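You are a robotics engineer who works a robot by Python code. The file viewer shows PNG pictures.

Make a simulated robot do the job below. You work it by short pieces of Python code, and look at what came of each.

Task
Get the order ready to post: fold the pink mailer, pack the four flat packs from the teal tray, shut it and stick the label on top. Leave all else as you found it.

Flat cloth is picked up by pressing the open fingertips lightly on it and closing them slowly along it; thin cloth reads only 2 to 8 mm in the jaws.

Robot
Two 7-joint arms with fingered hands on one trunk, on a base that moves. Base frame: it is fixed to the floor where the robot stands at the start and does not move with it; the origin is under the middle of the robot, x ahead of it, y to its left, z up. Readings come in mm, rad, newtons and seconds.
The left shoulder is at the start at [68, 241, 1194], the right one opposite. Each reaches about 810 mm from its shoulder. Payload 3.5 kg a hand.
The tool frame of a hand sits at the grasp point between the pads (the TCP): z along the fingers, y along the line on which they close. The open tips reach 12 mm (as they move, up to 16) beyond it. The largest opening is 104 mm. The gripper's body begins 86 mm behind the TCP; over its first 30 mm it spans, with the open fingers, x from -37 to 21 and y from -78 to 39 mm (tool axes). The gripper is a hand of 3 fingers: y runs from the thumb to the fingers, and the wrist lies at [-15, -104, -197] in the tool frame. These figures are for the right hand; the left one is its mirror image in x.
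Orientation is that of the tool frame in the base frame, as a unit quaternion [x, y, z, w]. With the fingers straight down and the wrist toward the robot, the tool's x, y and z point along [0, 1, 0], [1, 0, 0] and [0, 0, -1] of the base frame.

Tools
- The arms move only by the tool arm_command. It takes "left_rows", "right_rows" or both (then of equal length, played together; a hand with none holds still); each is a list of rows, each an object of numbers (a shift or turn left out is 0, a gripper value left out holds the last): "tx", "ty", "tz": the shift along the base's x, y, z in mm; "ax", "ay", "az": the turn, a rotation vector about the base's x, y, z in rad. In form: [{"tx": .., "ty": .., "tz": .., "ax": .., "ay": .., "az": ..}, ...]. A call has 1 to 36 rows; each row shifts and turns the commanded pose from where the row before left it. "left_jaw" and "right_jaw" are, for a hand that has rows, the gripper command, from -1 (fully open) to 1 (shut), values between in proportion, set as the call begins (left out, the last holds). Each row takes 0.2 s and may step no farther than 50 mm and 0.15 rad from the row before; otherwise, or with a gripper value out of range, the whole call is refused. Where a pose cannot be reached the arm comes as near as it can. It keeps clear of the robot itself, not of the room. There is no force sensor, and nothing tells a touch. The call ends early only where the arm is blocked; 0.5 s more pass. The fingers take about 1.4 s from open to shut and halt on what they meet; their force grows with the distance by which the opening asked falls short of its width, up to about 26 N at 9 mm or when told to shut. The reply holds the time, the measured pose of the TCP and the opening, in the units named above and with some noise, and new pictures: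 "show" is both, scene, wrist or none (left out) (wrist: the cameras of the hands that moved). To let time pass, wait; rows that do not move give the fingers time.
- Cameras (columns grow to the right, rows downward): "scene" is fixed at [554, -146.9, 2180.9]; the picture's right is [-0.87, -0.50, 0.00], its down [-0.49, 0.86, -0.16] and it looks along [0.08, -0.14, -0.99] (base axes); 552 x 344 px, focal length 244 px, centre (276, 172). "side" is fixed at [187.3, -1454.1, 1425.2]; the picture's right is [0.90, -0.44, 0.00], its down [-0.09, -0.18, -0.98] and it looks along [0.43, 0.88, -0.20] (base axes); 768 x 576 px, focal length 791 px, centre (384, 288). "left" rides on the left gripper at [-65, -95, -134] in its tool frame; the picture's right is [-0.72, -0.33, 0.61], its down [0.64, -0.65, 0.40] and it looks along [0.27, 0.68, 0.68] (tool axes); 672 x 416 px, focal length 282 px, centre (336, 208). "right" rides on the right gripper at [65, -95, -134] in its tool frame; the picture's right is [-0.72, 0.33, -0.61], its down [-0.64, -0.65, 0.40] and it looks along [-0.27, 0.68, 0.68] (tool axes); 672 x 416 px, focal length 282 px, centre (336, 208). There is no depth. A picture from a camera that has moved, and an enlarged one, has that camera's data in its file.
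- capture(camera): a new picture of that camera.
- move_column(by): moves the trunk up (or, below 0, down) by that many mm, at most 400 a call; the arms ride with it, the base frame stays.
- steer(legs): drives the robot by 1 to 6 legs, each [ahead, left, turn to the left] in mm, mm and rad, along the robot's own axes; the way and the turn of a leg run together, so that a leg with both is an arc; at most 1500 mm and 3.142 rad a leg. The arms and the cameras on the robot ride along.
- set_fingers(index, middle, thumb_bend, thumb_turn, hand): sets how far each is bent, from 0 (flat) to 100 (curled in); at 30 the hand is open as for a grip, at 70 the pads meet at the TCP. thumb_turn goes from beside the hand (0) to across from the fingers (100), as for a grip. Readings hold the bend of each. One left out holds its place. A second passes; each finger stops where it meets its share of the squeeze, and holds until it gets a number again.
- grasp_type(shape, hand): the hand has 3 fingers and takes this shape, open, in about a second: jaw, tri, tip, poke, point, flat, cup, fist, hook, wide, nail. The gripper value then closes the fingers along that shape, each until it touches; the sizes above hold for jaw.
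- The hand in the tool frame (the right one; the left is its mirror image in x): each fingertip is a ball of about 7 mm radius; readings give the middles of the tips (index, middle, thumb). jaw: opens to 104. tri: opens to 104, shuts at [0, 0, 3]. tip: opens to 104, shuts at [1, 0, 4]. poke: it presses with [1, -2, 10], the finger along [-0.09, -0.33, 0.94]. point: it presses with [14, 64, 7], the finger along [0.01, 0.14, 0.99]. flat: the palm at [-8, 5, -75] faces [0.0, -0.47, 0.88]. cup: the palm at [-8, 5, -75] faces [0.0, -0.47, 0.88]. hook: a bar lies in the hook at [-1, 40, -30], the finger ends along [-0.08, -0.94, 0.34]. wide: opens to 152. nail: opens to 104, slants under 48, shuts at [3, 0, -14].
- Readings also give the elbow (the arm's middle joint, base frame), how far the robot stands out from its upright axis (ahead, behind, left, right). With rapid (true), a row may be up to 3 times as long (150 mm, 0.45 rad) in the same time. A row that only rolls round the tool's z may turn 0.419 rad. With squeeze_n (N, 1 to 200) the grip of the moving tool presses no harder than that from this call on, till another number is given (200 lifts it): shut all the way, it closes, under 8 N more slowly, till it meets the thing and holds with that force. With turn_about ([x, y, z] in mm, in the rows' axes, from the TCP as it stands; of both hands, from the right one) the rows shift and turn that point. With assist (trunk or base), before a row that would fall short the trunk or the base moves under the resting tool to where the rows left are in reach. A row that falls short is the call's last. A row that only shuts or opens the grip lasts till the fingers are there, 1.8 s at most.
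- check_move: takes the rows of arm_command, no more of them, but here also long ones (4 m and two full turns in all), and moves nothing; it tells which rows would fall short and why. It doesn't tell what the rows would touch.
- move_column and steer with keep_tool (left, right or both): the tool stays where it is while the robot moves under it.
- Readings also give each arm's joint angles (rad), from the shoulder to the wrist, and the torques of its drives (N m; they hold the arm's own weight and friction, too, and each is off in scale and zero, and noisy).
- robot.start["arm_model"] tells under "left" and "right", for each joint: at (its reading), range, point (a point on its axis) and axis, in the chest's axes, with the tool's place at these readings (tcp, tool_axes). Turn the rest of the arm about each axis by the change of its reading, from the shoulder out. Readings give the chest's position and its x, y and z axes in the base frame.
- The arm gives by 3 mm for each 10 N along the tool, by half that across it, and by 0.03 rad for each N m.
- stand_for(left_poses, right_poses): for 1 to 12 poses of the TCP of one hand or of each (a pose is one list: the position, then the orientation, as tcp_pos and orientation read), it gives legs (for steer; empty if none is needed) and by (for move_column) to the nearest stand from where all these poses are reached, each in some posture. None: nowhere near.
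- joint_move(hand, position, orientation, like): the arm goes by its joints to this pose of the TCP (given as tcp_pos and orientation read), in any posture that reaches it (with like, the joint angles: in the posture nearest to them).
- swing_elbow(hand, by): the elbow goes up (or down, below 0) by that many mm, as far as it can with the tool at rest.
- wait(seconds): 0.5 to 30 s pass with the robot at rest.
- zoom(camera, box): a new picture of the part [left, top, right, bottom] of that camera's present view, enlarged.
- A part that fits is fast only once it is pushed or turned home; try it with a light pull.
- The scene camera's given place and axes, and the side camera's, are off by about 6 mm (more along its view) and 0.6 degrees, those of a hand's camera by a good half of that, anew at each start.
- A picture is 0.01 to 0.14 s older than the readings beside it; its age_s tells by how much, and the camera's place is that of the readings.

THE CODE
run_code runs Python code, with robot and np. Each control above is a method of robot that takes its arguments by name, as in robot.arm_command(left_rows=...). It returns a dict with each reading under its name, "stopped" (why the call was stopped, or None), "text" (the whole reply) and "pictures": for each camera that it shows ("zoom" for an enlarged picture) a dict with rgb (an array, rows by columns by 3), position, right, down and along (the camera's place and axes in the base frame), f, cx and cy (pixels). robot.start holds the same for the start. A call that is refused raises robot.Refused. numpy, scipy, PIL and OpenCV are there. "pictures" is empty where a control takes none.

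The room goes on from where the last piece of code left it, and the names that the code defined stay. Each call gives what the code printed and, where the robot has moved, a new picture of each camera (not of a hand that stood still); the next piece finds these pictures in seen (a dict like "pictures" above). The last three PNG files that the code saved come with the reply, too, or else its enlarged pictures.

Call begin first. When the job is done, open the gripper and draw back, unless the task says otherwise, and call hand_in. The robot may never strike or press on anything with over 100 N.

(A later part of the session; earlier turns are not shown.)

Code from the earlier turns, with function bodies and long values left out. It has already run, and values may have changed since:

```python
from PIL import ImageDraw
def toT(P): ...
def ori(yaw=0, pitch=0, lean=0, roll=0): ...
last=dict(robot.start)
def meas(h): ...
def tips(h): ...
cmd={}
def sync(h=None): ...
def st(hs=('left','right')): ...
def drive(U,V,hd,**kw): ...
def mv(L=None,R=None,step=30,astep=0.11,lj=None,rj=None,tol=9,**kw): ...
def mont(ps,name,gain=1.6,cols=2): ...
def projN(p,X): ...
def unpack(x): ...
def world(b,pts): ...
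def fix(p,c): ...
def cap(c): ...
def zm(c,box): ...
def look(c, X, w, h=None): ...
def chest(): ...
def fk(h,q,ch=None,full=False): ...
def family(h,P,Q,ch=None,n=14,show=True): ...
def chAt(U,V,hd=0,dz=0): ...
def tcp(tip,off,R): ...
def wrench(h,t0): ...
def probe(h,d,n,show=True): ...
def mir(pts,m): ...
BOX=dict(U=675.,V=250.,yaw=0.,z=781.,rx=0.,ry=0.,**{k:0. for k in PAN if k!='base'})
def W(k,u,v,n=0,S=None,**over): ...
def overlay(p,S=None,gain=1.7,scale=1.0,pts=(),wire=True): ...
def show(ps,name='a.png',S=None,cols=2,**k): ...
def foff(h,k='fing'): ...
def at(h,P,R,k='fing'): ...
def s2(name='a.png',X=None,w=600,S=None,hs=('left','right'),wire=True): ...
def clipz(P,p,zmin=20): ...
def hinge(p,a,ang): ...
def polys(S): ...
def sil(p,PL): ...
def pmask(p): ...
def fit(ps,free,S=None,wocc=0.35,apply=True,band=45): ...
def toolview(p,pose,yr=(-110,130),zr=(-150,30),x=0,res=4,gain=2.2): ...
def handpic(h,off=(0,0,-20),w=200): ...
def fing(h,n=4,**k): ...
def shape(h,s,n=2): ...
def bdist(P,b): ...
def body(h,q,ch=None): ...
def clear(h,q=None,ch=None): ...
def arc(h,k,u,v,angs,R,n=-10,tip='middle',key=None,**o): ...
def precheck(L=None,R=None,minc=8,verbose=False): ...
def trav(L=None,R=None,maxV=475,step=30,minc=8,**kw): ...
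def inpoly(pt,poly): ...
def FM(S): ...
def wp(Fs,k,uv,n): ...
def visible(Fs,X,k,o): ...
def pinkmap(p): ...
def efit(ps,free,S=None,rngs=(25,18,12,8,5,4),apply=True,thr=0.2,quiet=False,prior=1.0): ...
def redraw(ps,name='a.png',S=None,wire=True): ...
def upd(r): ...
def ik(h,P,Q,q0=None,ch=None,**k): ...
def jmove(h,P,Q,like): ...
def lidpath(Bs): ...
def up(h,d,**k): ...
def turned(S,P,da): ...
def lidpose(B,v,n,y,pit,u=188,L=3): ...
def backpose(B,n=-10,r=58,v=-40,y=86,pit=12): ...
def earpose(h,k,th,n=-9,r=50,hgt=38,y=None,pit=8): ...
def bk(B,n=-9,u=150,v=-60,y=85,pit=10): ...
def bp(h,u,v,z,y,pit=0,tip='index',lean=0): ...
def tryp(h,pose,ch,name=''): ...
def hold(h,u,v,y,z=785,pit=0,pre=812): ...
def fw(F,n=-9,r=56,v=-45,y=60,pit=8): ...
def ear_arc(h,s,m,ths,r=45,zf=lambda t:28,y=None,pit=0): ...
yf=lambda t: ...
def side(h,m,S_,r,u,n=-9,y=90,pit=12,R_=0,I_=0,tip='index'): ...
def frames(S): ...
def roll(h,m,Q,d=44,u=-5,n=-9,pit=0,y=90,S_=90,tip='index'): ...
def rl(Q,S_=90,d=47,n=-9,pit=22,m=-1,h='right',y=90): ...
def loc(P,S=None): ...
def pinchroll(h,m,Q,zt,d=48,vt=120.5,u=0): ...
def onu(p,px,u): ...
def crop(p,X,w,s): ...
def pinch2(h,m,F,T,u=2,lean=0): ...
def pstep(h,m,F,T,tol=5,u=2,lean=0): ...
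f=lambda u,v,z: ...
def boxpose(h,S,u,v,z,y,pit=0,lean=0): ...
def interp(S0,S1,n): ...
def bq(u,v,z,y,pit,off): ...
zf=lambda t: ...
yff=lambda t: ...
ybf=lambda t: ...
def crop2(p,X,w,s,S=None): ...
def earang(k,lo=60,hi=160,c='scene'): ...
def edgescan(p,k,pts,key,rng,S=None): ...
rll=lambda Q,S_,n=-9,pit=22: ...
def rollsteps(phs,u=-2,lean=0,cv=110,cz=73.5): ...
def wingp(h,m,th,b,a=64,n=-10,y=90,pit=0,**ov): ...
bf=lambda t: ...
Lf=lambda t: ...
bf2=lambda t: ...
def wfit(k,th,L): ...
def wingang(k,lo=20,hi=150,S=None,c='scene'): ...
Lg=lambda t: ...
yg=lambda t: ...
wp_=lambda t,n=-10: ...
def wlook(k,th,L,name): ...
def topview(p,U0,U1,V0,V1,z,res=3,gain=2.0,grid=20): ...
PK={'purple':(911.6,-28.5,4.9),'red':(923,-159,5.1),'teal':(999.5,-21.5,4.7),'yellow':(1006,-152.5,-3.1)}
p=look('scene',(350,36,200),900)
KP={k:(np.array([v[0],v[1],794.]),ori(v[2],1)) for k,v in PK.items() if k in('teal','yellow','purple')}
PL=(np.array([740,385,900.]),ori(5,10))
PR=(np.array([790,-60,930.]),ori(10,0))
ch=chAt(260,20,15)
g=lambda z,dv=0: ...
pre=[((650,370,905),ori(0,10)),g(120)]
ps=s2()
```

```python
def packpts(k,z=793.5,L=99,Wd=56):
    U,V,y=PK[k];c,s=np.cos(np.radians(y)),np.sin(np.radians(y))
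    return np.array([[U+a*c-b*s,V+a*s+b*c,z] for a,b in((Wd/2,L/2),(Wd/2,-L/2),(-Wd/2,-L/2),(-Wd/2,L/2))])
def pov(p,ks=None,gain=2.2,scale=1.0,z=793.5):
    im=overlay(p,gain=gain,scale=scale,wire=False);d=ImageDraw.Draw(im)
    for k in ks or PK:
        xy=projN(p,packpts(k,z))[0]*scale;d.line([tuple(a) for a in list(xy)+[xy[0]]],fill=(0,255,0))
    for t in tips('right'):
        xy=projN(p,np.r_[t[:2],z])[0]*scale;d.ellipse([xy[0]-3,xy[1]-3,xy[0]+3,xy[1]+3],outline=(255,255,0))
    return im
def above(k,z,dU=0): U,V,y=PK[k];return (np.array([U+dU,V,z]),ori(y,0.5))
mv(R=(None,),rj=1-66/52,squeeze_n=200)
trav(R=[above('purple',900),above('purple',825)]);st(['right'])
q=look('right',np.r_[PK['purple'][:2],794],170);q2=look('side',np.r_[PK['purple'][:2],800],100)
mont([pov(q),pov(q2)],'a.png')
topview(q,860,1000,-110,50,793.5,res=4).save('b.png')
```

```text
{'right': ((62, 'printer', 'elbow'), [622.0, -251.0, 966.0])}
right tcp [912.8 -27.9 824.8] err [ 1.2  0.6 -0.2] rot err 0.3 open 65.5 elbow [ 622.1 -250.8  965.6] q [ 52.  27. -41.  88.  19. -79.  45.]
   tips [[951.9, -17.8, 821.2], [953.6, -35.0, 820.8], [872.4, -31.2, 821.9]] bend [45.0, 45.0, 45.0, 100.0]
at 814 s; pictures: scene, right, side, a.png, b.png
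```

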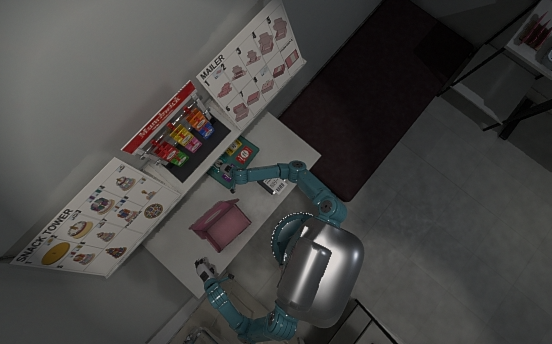

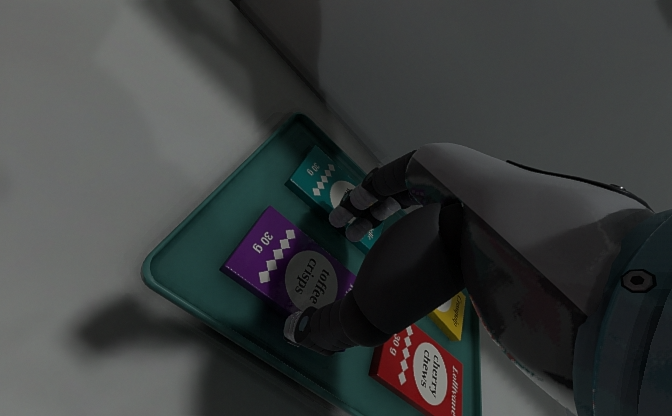

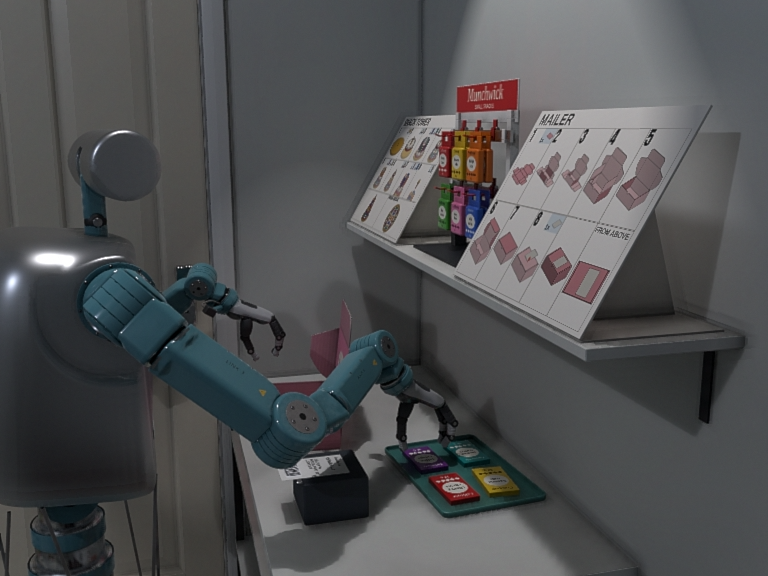

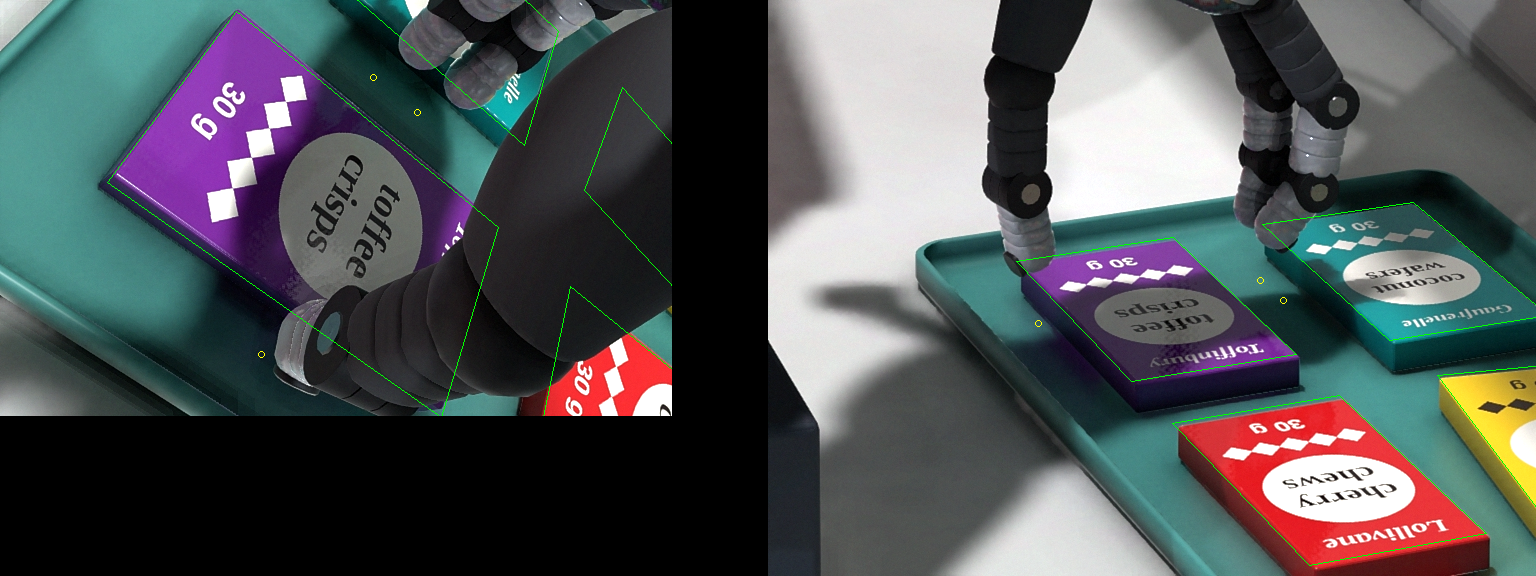

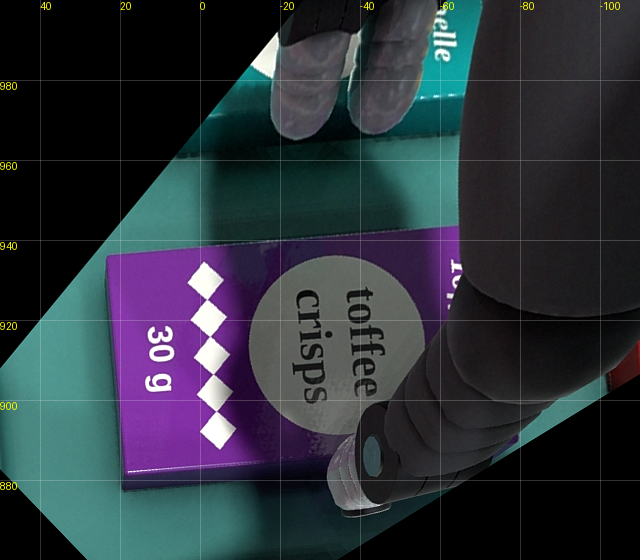

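```python
def grab(k,dU=0,z=794.5):
    mv(R=above(k,812,dU),rj=1-63.5/52,step=8)
    mv(R=above(k,z,dU),step=5,tol=12);e=meas('right')[0]-cmd['right'][0];print('down err',e.round(1),tips('right').round(1).tolist())
    mv(R=[(None,)]*5,rj=1,squeeze_n=9,tol=12);print('opening',last['right_opening'],tips('right').round(1).tolist())
    mv(R=above(k,835,dU),step=8,tol=12);print('lifted',last['right_opening'])
    q=look('right',meas('right')[0],170);q2=look('side',meas('right')[0]-[0,0,15],100)
    mont([q,q2],'a.png',gain=2.2)
grab('purple',0.3)
```

```text
down err [-0.1 -0.5  1.2] [[950.3, -19.1, 791.9], [950.3, -36.4, 791.6], [872.2, -32.4, 792.0]]
opening 51.0 [[941.5, -20.3, 791.9], [943.0, -37.0, 791.5], [875.7, -31.6, 792.7]]
lifted 50.5
at 819 s; pictures: scene, right, side, a.png
```

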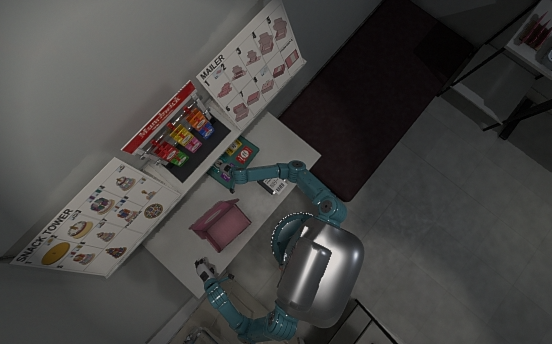

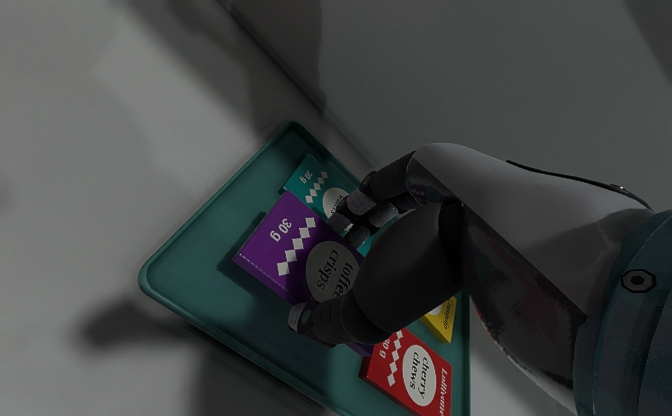

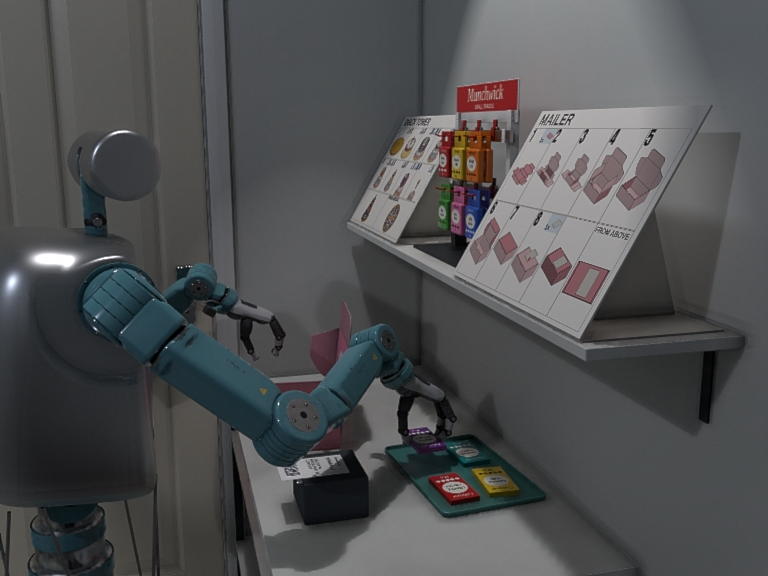

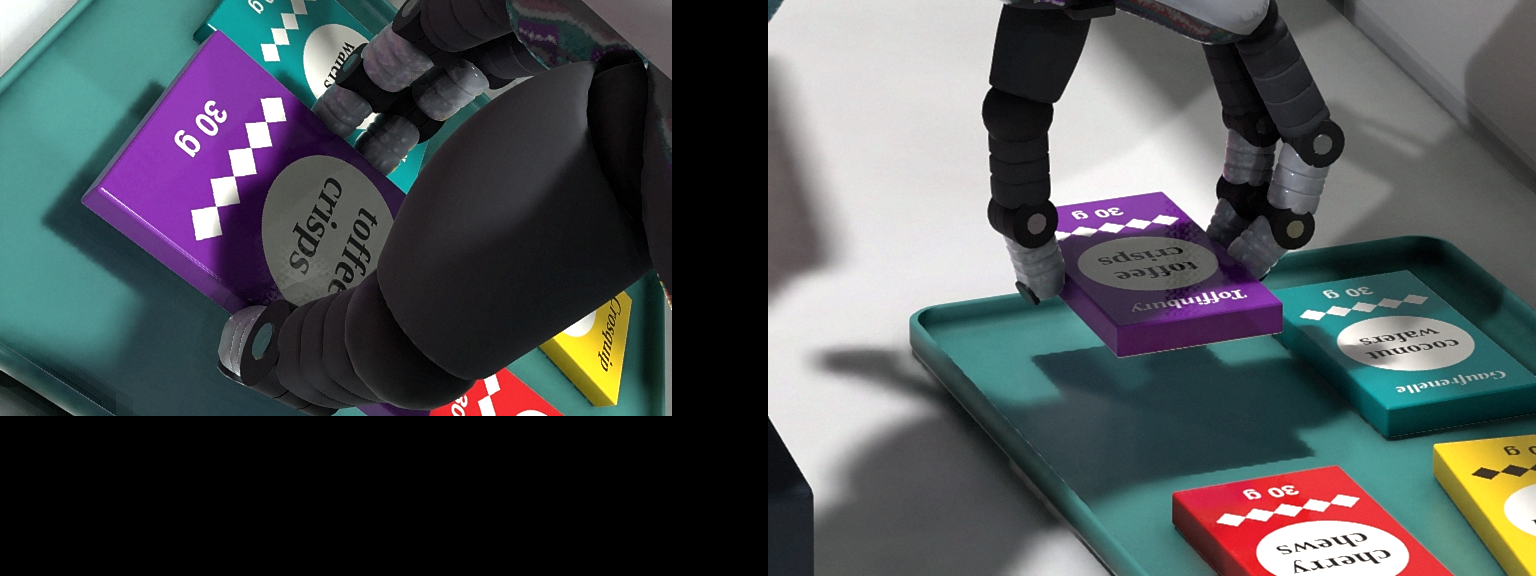

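```python
def bo(u,v,z): return (W('base',u,v,z),ori(BOX['yaw']+90,0.5))
WAY=lambda:[(np.array([830,-80,892.]),ori(30,0.5)),(np.array([725,-55,892.]),ori(68,0.5)),bo(-15,-170,111)]
def place(v,layer):
    p=cmd['right'][0]
    pa=[(np.r_[p[:2],875],cmd['right'][1])]+WAY()+[bo(0,v+2,111),bo(8,v+2,85)]
    precheck(R=pa+[bo(8,v+2,14)],verbose=True,minc=20)
    mv(R=pa,step=22,astep=0.09);print('held',last['right_opening'],clear('right'))
    z=13.5+11*layer
    mv(R=bo(8,v+2,z+12),step=12);mv(R=bo(8,v+2,z),step=4,tol=12);print('down err',(meas('right')[0]-cmd['right'][0]).round(1))
    mv(R=[(None,)]*3,rj=1-63/52,tol=12)
    mv(R=[bo(8,v+2,z+15),bo(0,v+2,111)],step=15)
    q=look('scene',W('base',0,0,20),100);mont([crop2(q,W('base',0,0,30),300,600,BOX),overlay(cap('right'),gain=1.8,wire=False)],'b.png')
place(41,0)
```

```text
right min clear (55, 'printer', 'elbow') margin 18 end elbow [ 617. -113.  969.] [ 58.   1. -59.  72.  50. -63. -15.]
held 50.2 (79, 'printer', 'elbow')
down err [-0.1 -0.3  1. ]
at 832 s; pictures: scene, right, side, b.png
```

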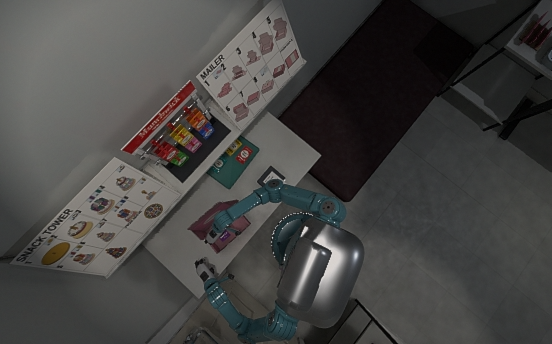

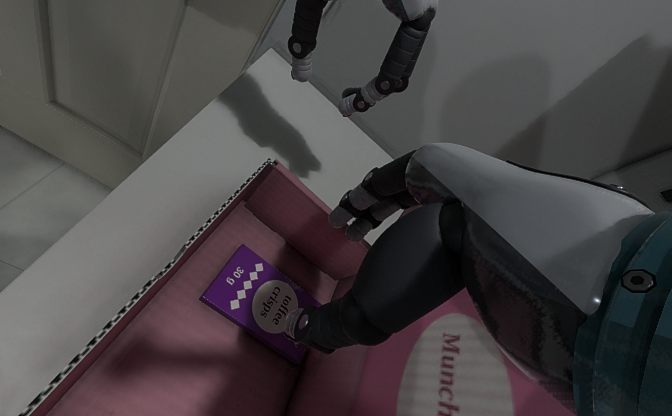

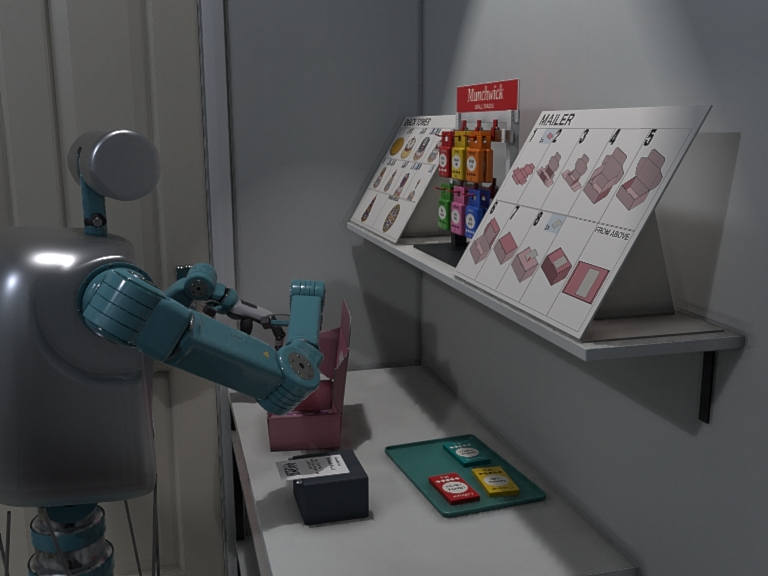

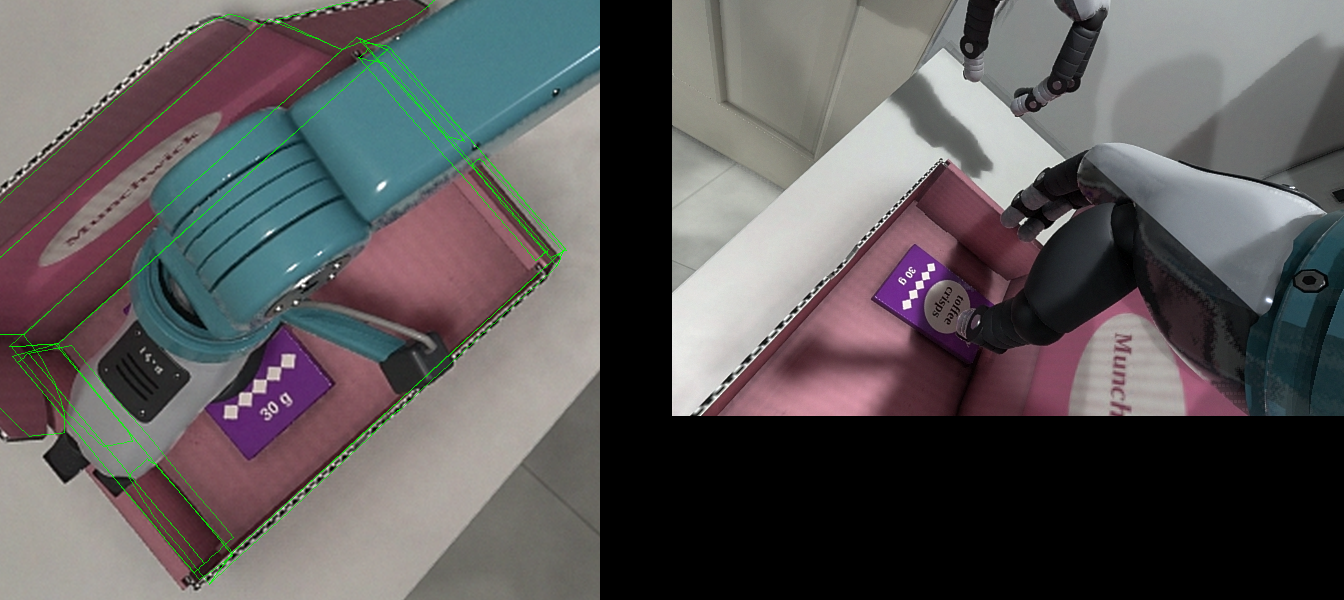

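```python
def back(k):
    pa=[bo(-15,-170,111)]+WAY()[1::-1]+[above(k,892),above(k,825)]
    precheck(R=pa,verbose=True,minc=20)
    mv(R=pa[:3],step=30,astep=0.11,rj=1-66/52)
    ps=s2('c.png');efit(ps,['U','V','yaw','L','F','Wr'],thr=0.25)
    q=look('scene',W('base',0,0,20),100);im=crop2(q,W('base',10,0,60),330,660,BOX)
    mv(R=pa[3:],step=25);print(clear('right'))
    q=look('right',np.r_[PK[k][:2],794],170)
    U,V,_=PK[k];mont([pov(q),topview(q,U-55,U+55,V-70,V+80,793.5,res=4),im],'a.png');print(tips('right').round(1).tolist())
back('teal')
```

```text
right min clear (24, 'shelf', 'fore') margin 18 end elbow [ 658. -193. 1009.] [ 65.  16. -40.  56.  21. -65.  34.]
efit U=717.1 V=213.0 yaw=-7.3 L=-1.2 F=85.3 Wr=26.1 inl 409 / 534
(79, 'back', 'palm')
[[1037.9, -11.0, 821.2], [1038.9, -28.1, 821.4], [957.7, -23.7, 822.4]]
at 839 s; pictures: scene, right, side, c.png, a.png
```

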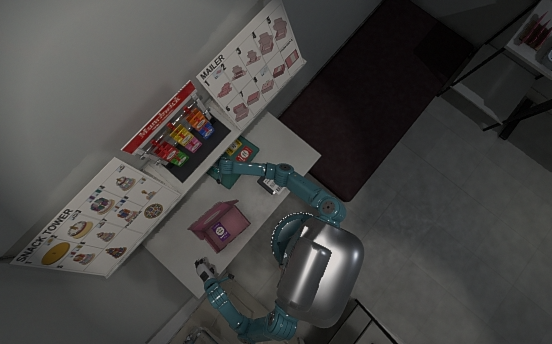

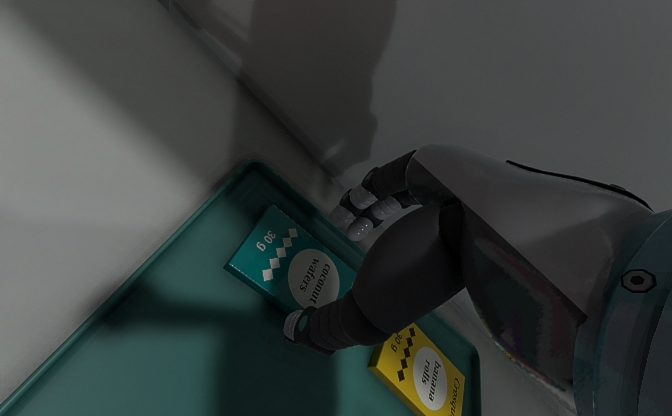

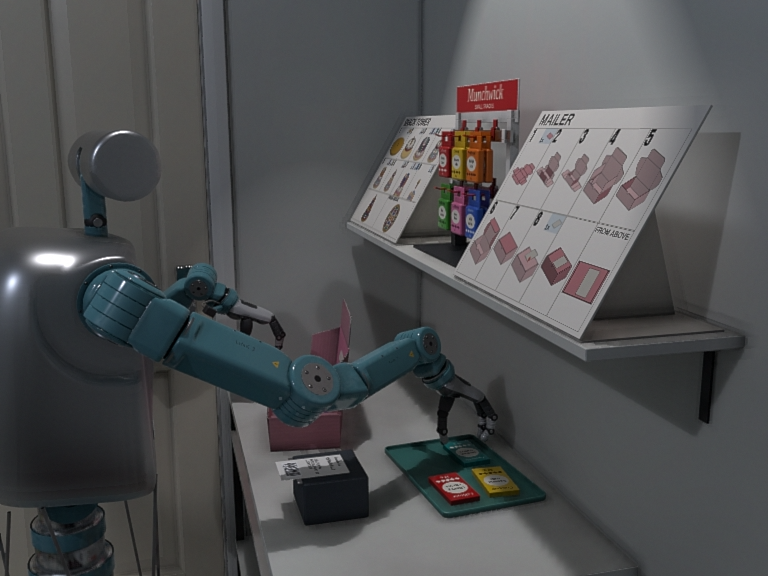

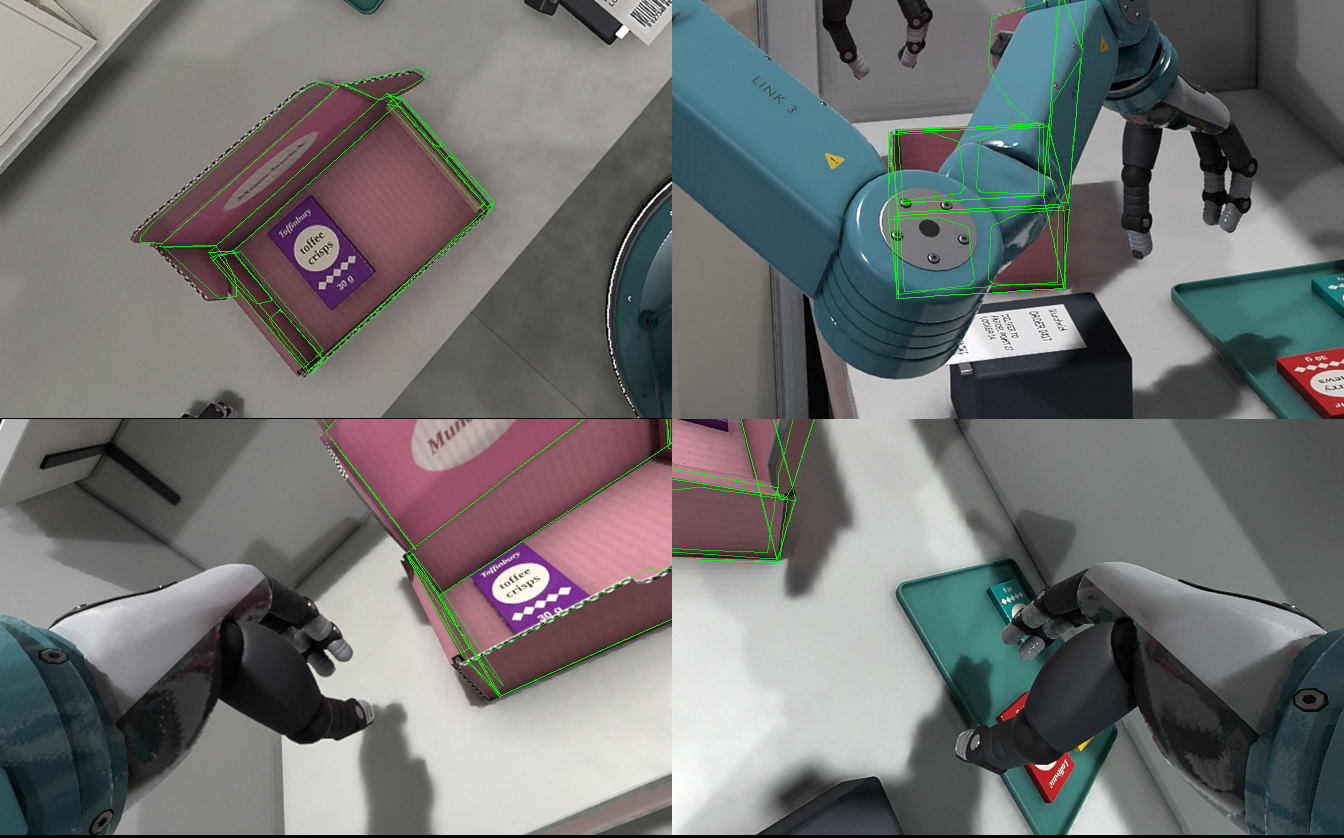

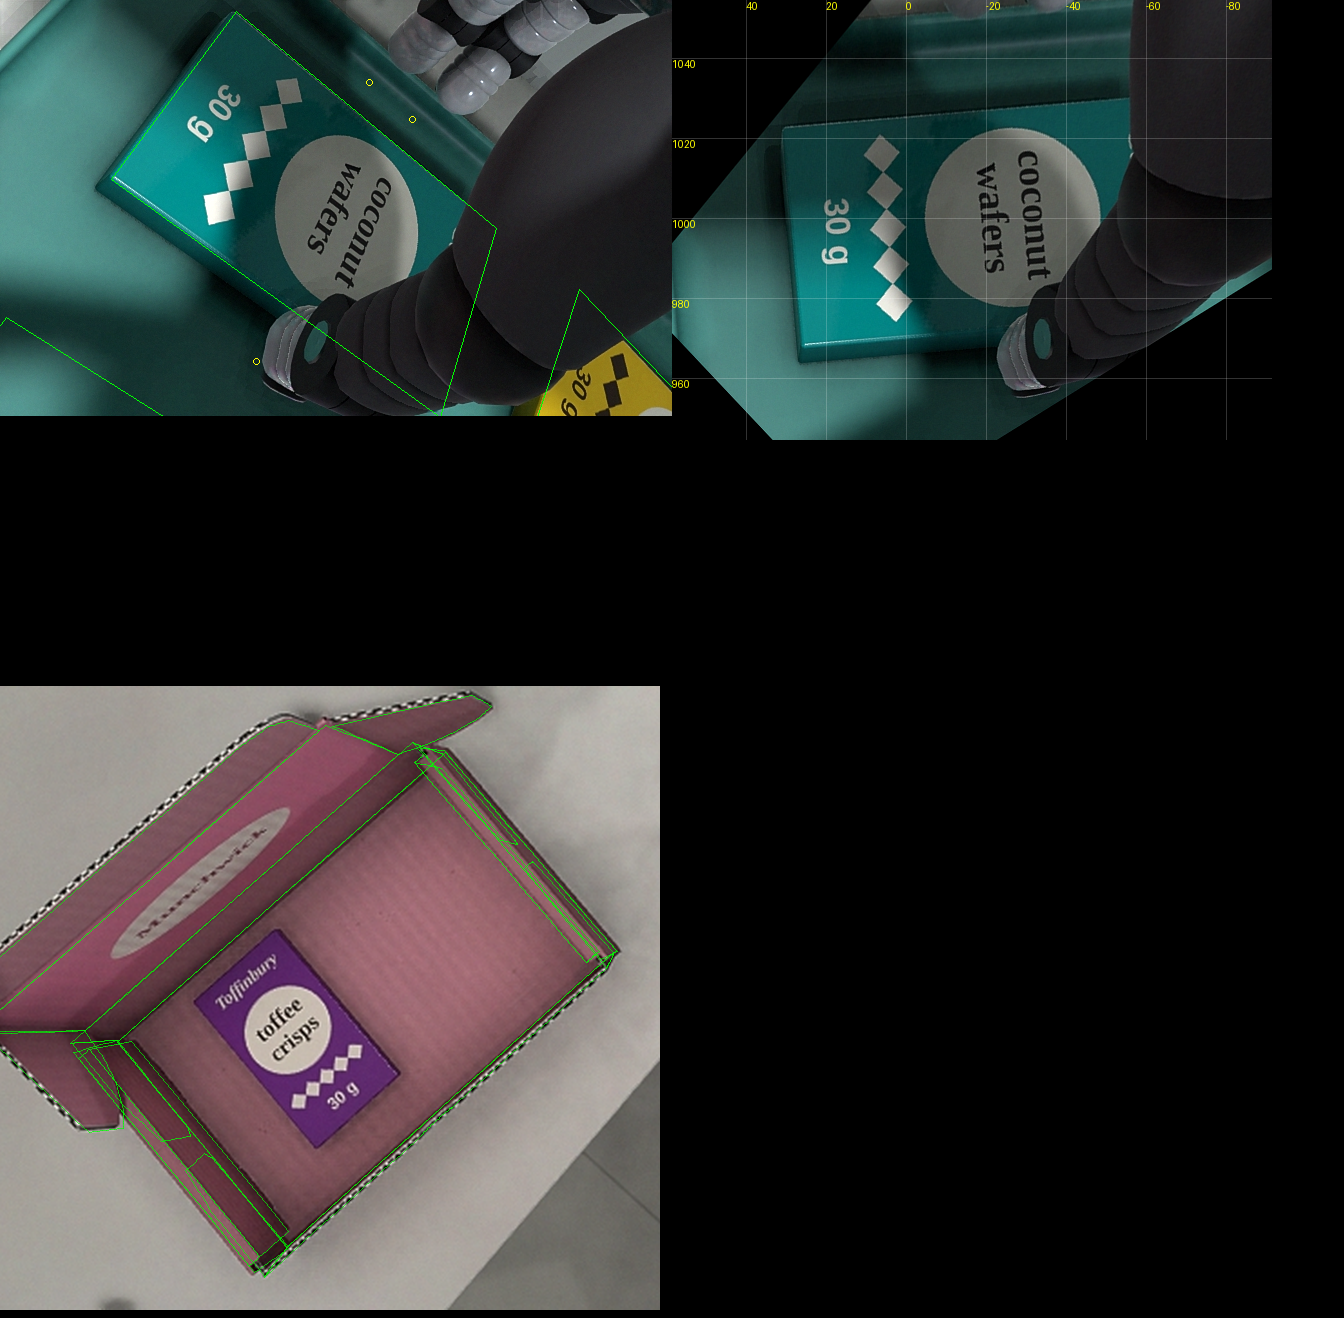

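```python
mv(R=above('teal',808,-4.5),step=8)
print(tips('right').round(1).tolist())
mv(R=above('teal',800.5,-4.5),step=3,tol=12);print((meas('right')[0]-cmd['right'][0]).round(1),tips('right').round(1).tolist())
mv(R=[above('teal',799,-10),above('teal',797,-22)],step=3,tol=12);print((meas('right')[0]-cmd['right'][0]).round(1),tips('right').round(1).tolist())
mv(R=[above('teal',799,-18),above('teal',825,-17)],step=8)
k='teal';q=look('right',np.r_[PK[k][:2],794],170);U,V,_=PK[k]
mont([pov(q),topview(q,U-65,U+55,V-70,V+80,793.5,res=4)],'a.png')
```

```text
[[1032.9, -11.9, 803.2], [1033.9, -29.0, 803.4], [952.6, -24.6, 804.2]]
[-1.5  2.3  1.9] [[1032.9, -10.3, 798.3], [1033.9, -27.5, 798.4], [952.7, -23.3, 798.9]]
[-1.8  1.   0.5] [[1015.1, -11.6, 793.1], [1016.1, -28.8, 793.3], [934.9, -24.6, 794.3]]
at 844 s; pictures: scene, right, side, a.png
```

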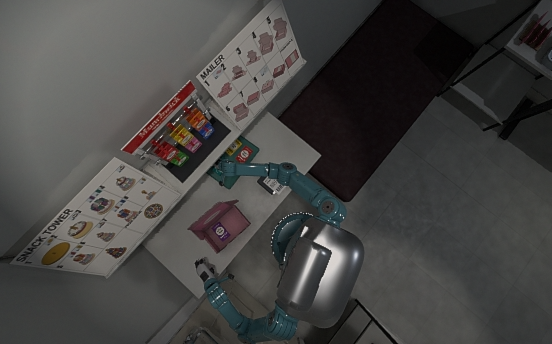

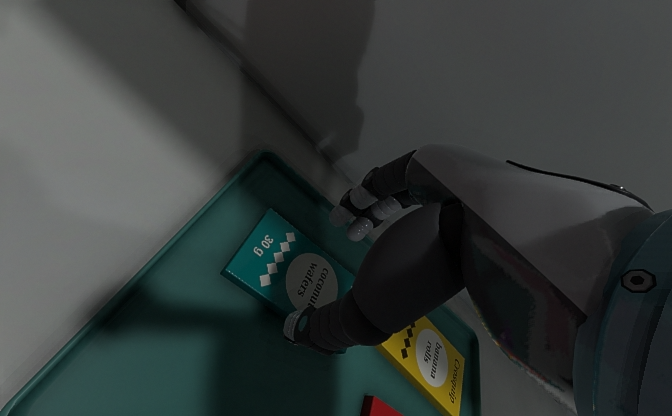

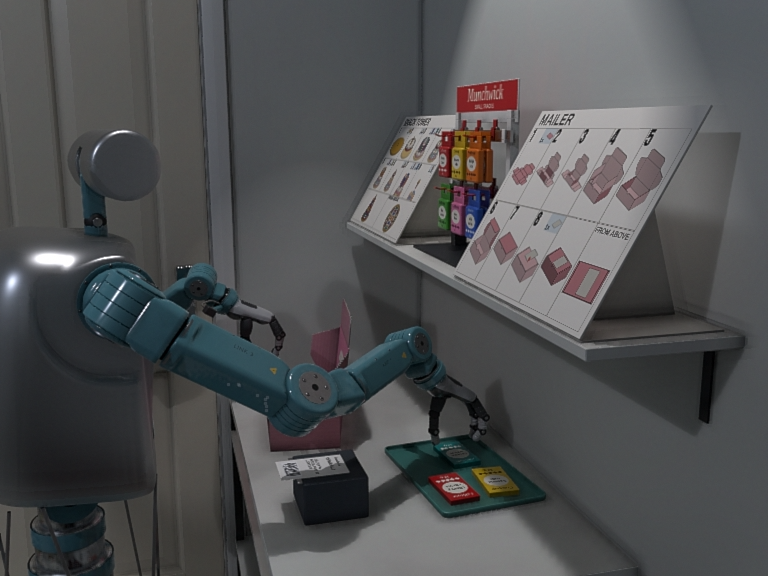

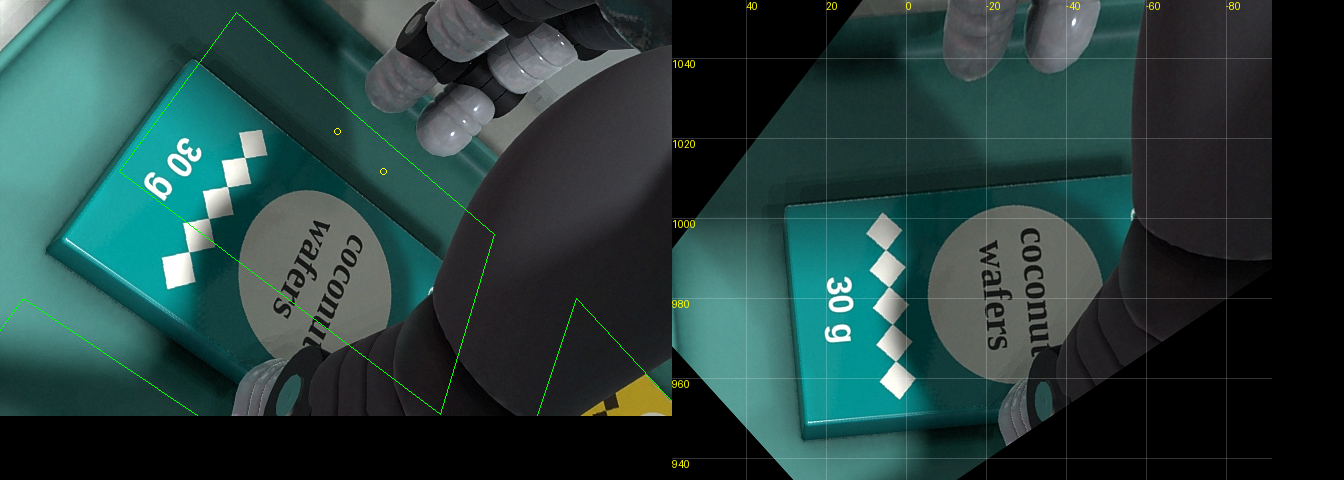

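```python
PK['teal']=(980,-22,5.2)
grab('teal',1.5)
def place(v,layer):
    p=cmd['right'][0]
    pa=[(np.r_[p[:2],850],cmd['right'][1]),(np.array([min(p[0],900),(p[1]-80)/2,880]),ori(12,0.5))]+WAY()+[bo(0,v+2,111),bo(8,v+2,85)]
    precheck(R=pa+[bo(8,v+2,14)],verbose=True,minc=20)
    mv(R=pa,step=22,astep=0.09);print('held',last['right_opening'],clear('right'))
    assert last['right_opening']>45
    z=13.5+11*layer
    mv(R=bo(8,v+2,z+12),step=12);mv(R=bo(8,v+2,z),step=4,tol=12);print('down err',(meas('right')[0]-cmd['right'][0]).round(1))
    mv(R=[(None,)]*3,rj=1-60/52,tol=12);print('open',last['right_opening'])
    mv(R=[bo(8,v+2,z+15),bo(0,v+2,111)],step=15)
    q=look('scene',W('base',0,0,20),100);mont([crop2(q,W('base',0,0,30),300,600,BOX),overlay(cap('right'),gain=1.8,wire=False)],'b.png')
assert last['right_opening']>45
place(31,1)
```

```text
down err [-2.2  1.5  1.4] [[1017.9, -10.4, 791.8], [1019.5, -27.4, 792.0], [940.4, -24.1, 793.1]]
opening 50.7 [[1010.8, -12.9, 791.6], [1012.2, -30.0, 792.2], [945.1, -24.7, 792.5]]
lifted 50.3
right min clear (53, 'printer', 'elbow') margin 18 end elbow [ 616. -117.  966.] [ 57.   2. -58.  73.  49. -63. -14.]
held 50.3 (77, 'printer', 'elbow')
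down err [-2.7  1.4  0.6]
open 59.1
at 862 s; pictures: scene, right, side, a.png, b.png
```

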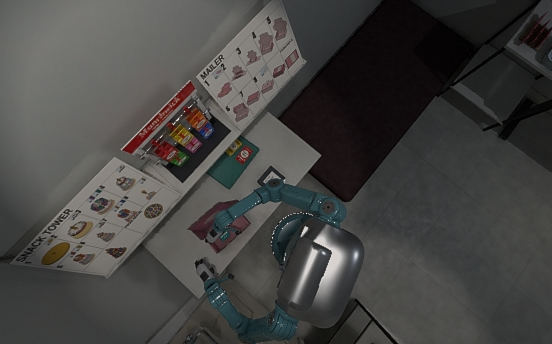

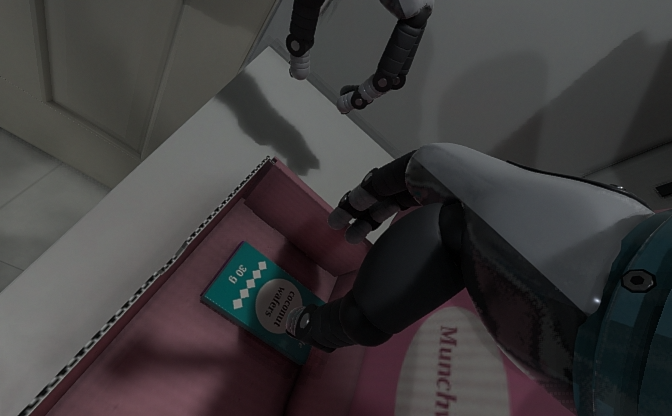

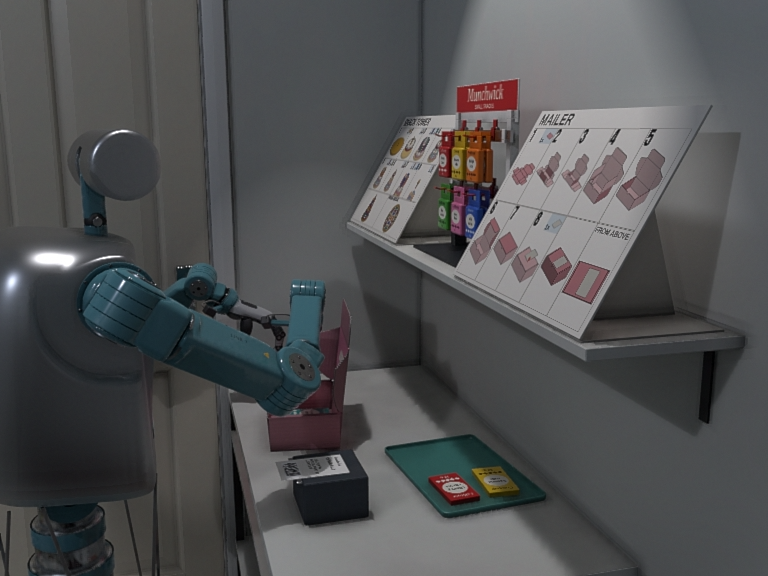

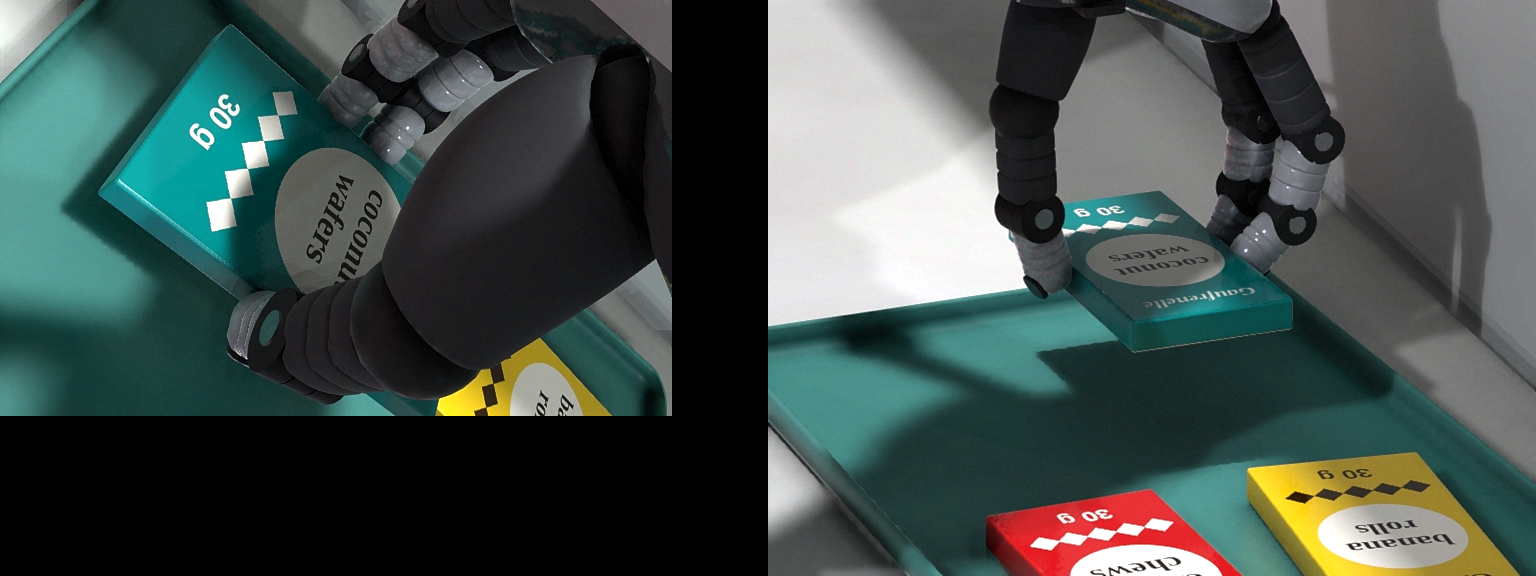

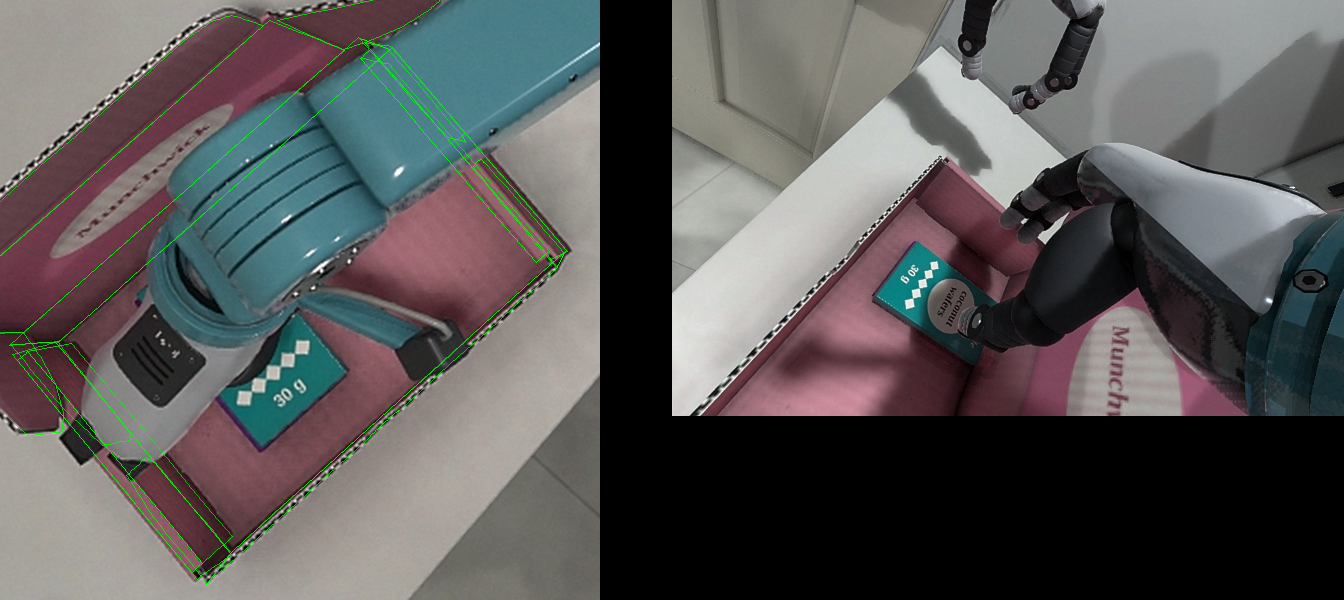

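```python
sync('right')
def back(k):
    U,V,_=PK[k]
    pa=[bo(-15,-170,111)]+WAY()[1::-1]+[(np.array([min(U,900),(V-80)/2,880]),ori(12,0.5)),above(k,850),above(k,825)]
    precheck(R=pa,verbose=True,minc=20)
    mv(R=pa[:3],step=30,astep=0.11,rj=1-66/52)
    ps=s2('c.png');efit(ps,['U','V','yaw','L','F','Wr'],thr=0.25)
    q=look('scene',W('base',0,0,20),100);im=crop2(q,W('base',10,0,60),330,560,BOX)
    mv(R=pa[3:],step=25);print(clear('right'))
    q=look('right',np.r_[PK[k][:2],794],170)
    mont([pov(q,[k]),topview(q,U-60,U+60,V-70,V+80,793.5,res=4),im],'a.png',cols=3);print(tips('right').round(1).tolist())
back('red')
```

```text
right min clear (59, 'printer', 'elbow') margin 18 end elbow [ 589. -337.  978.] [ 43.  42. -30.  92.  30. -71.  35.]
efit U=717.3 V=213.0 yaw=-7.3 L=-1.1 F=85.2 Wr=25.9 inl 401 / 534
(96, 'printer', 'cam')
[[961.8, -147.5, 821.2], [963.7, -164.7, 821.4], [882.1, -161.3, 820.5]]
at 868 s; pictures: scene, right, side, c.png
```

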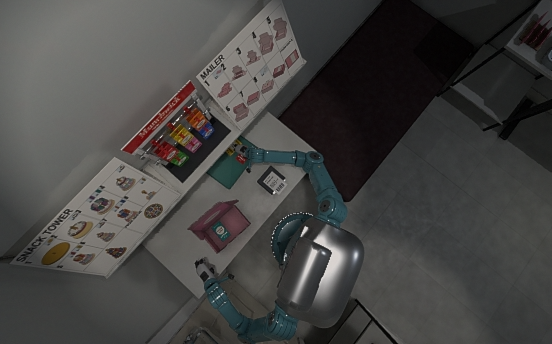

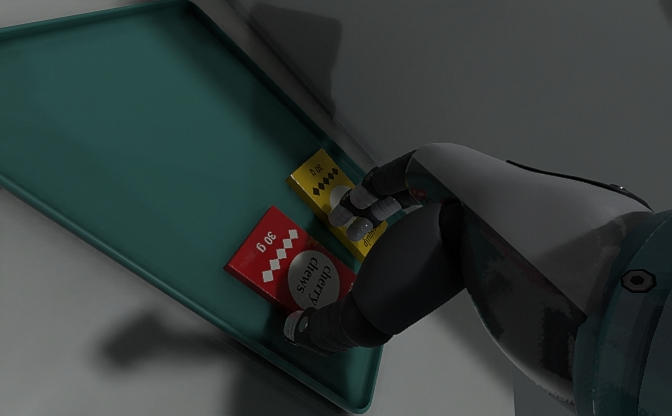

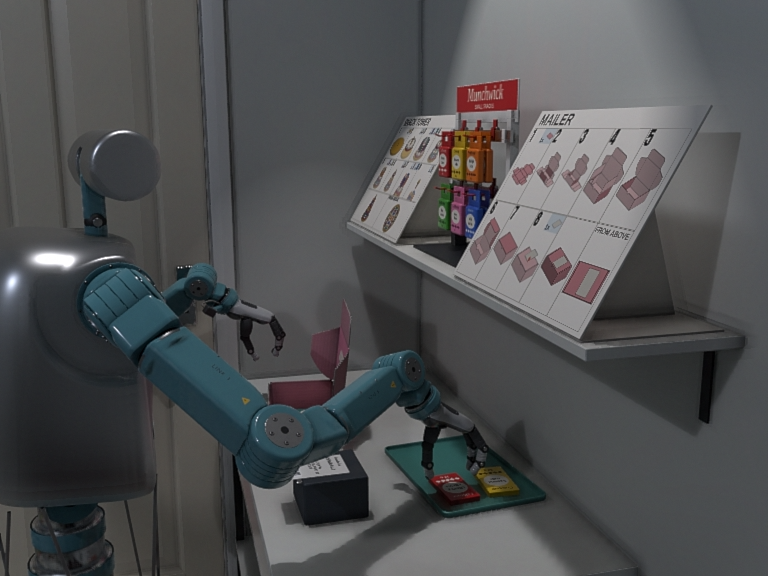

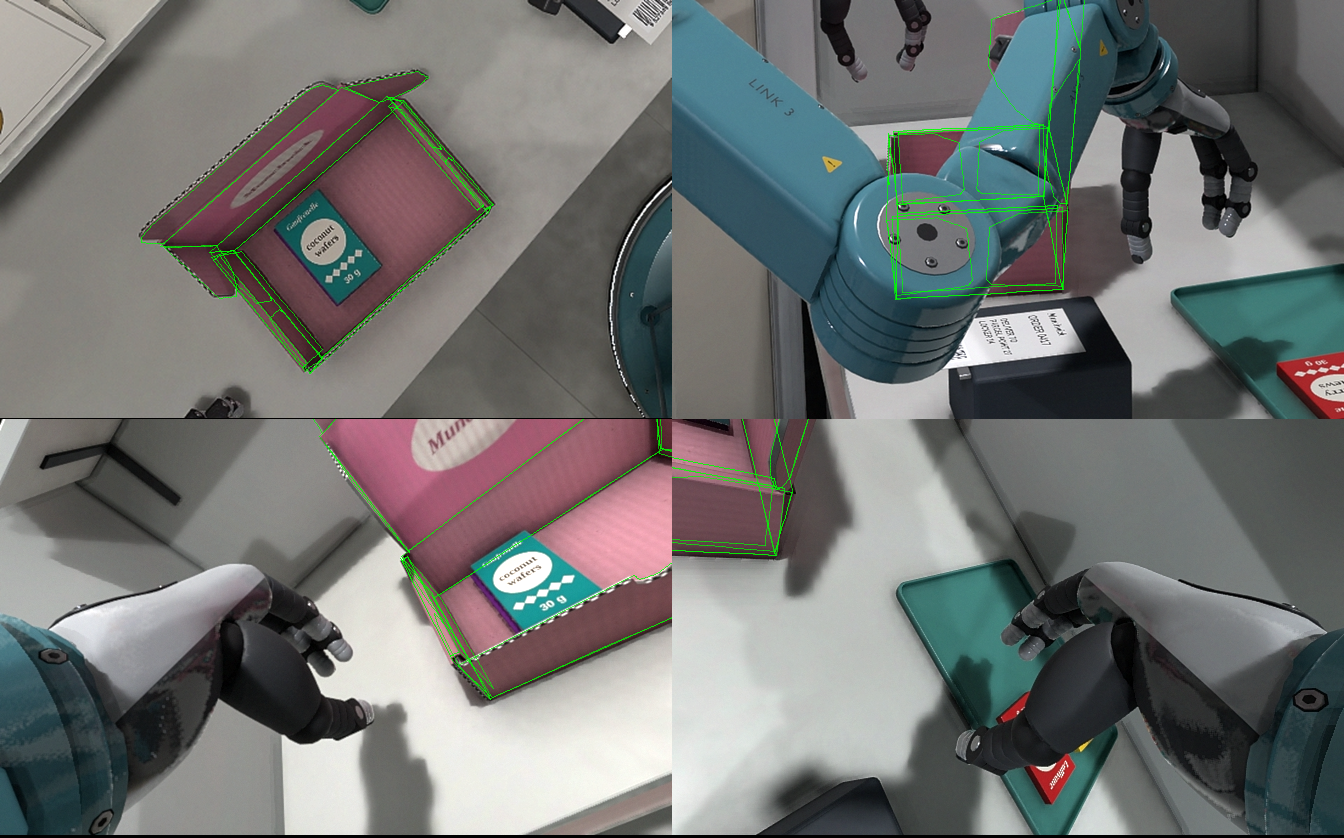

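```python
grab('red',0.5)
assert last['right_opening']>45
place(-48,0)
```

```text
down err [-1.7  1.4  1. ] [[960.6, -147.5, 791.9], [961.6, -164.8, 791.5], [881.7, -161.3, 792.2]]
opening 50.5 [[951.8, -149.3, 791.6], [952.9, -165.3, 792.4], [885.2, -161.0, 792.4]]
lifted 50.0
right min clear (33, 'printer', 'elbow') margin 18 end elbow [ 612. -195.  947.] [ 51.  15. -56.  92.  51. -67. -13.]
held 49.9 (58, 'printer', 'elbow')
down err [-1.   0.3  1.2]
open 58.8
at 885 s; pictures: scene, right, side, a.png, b.png
```

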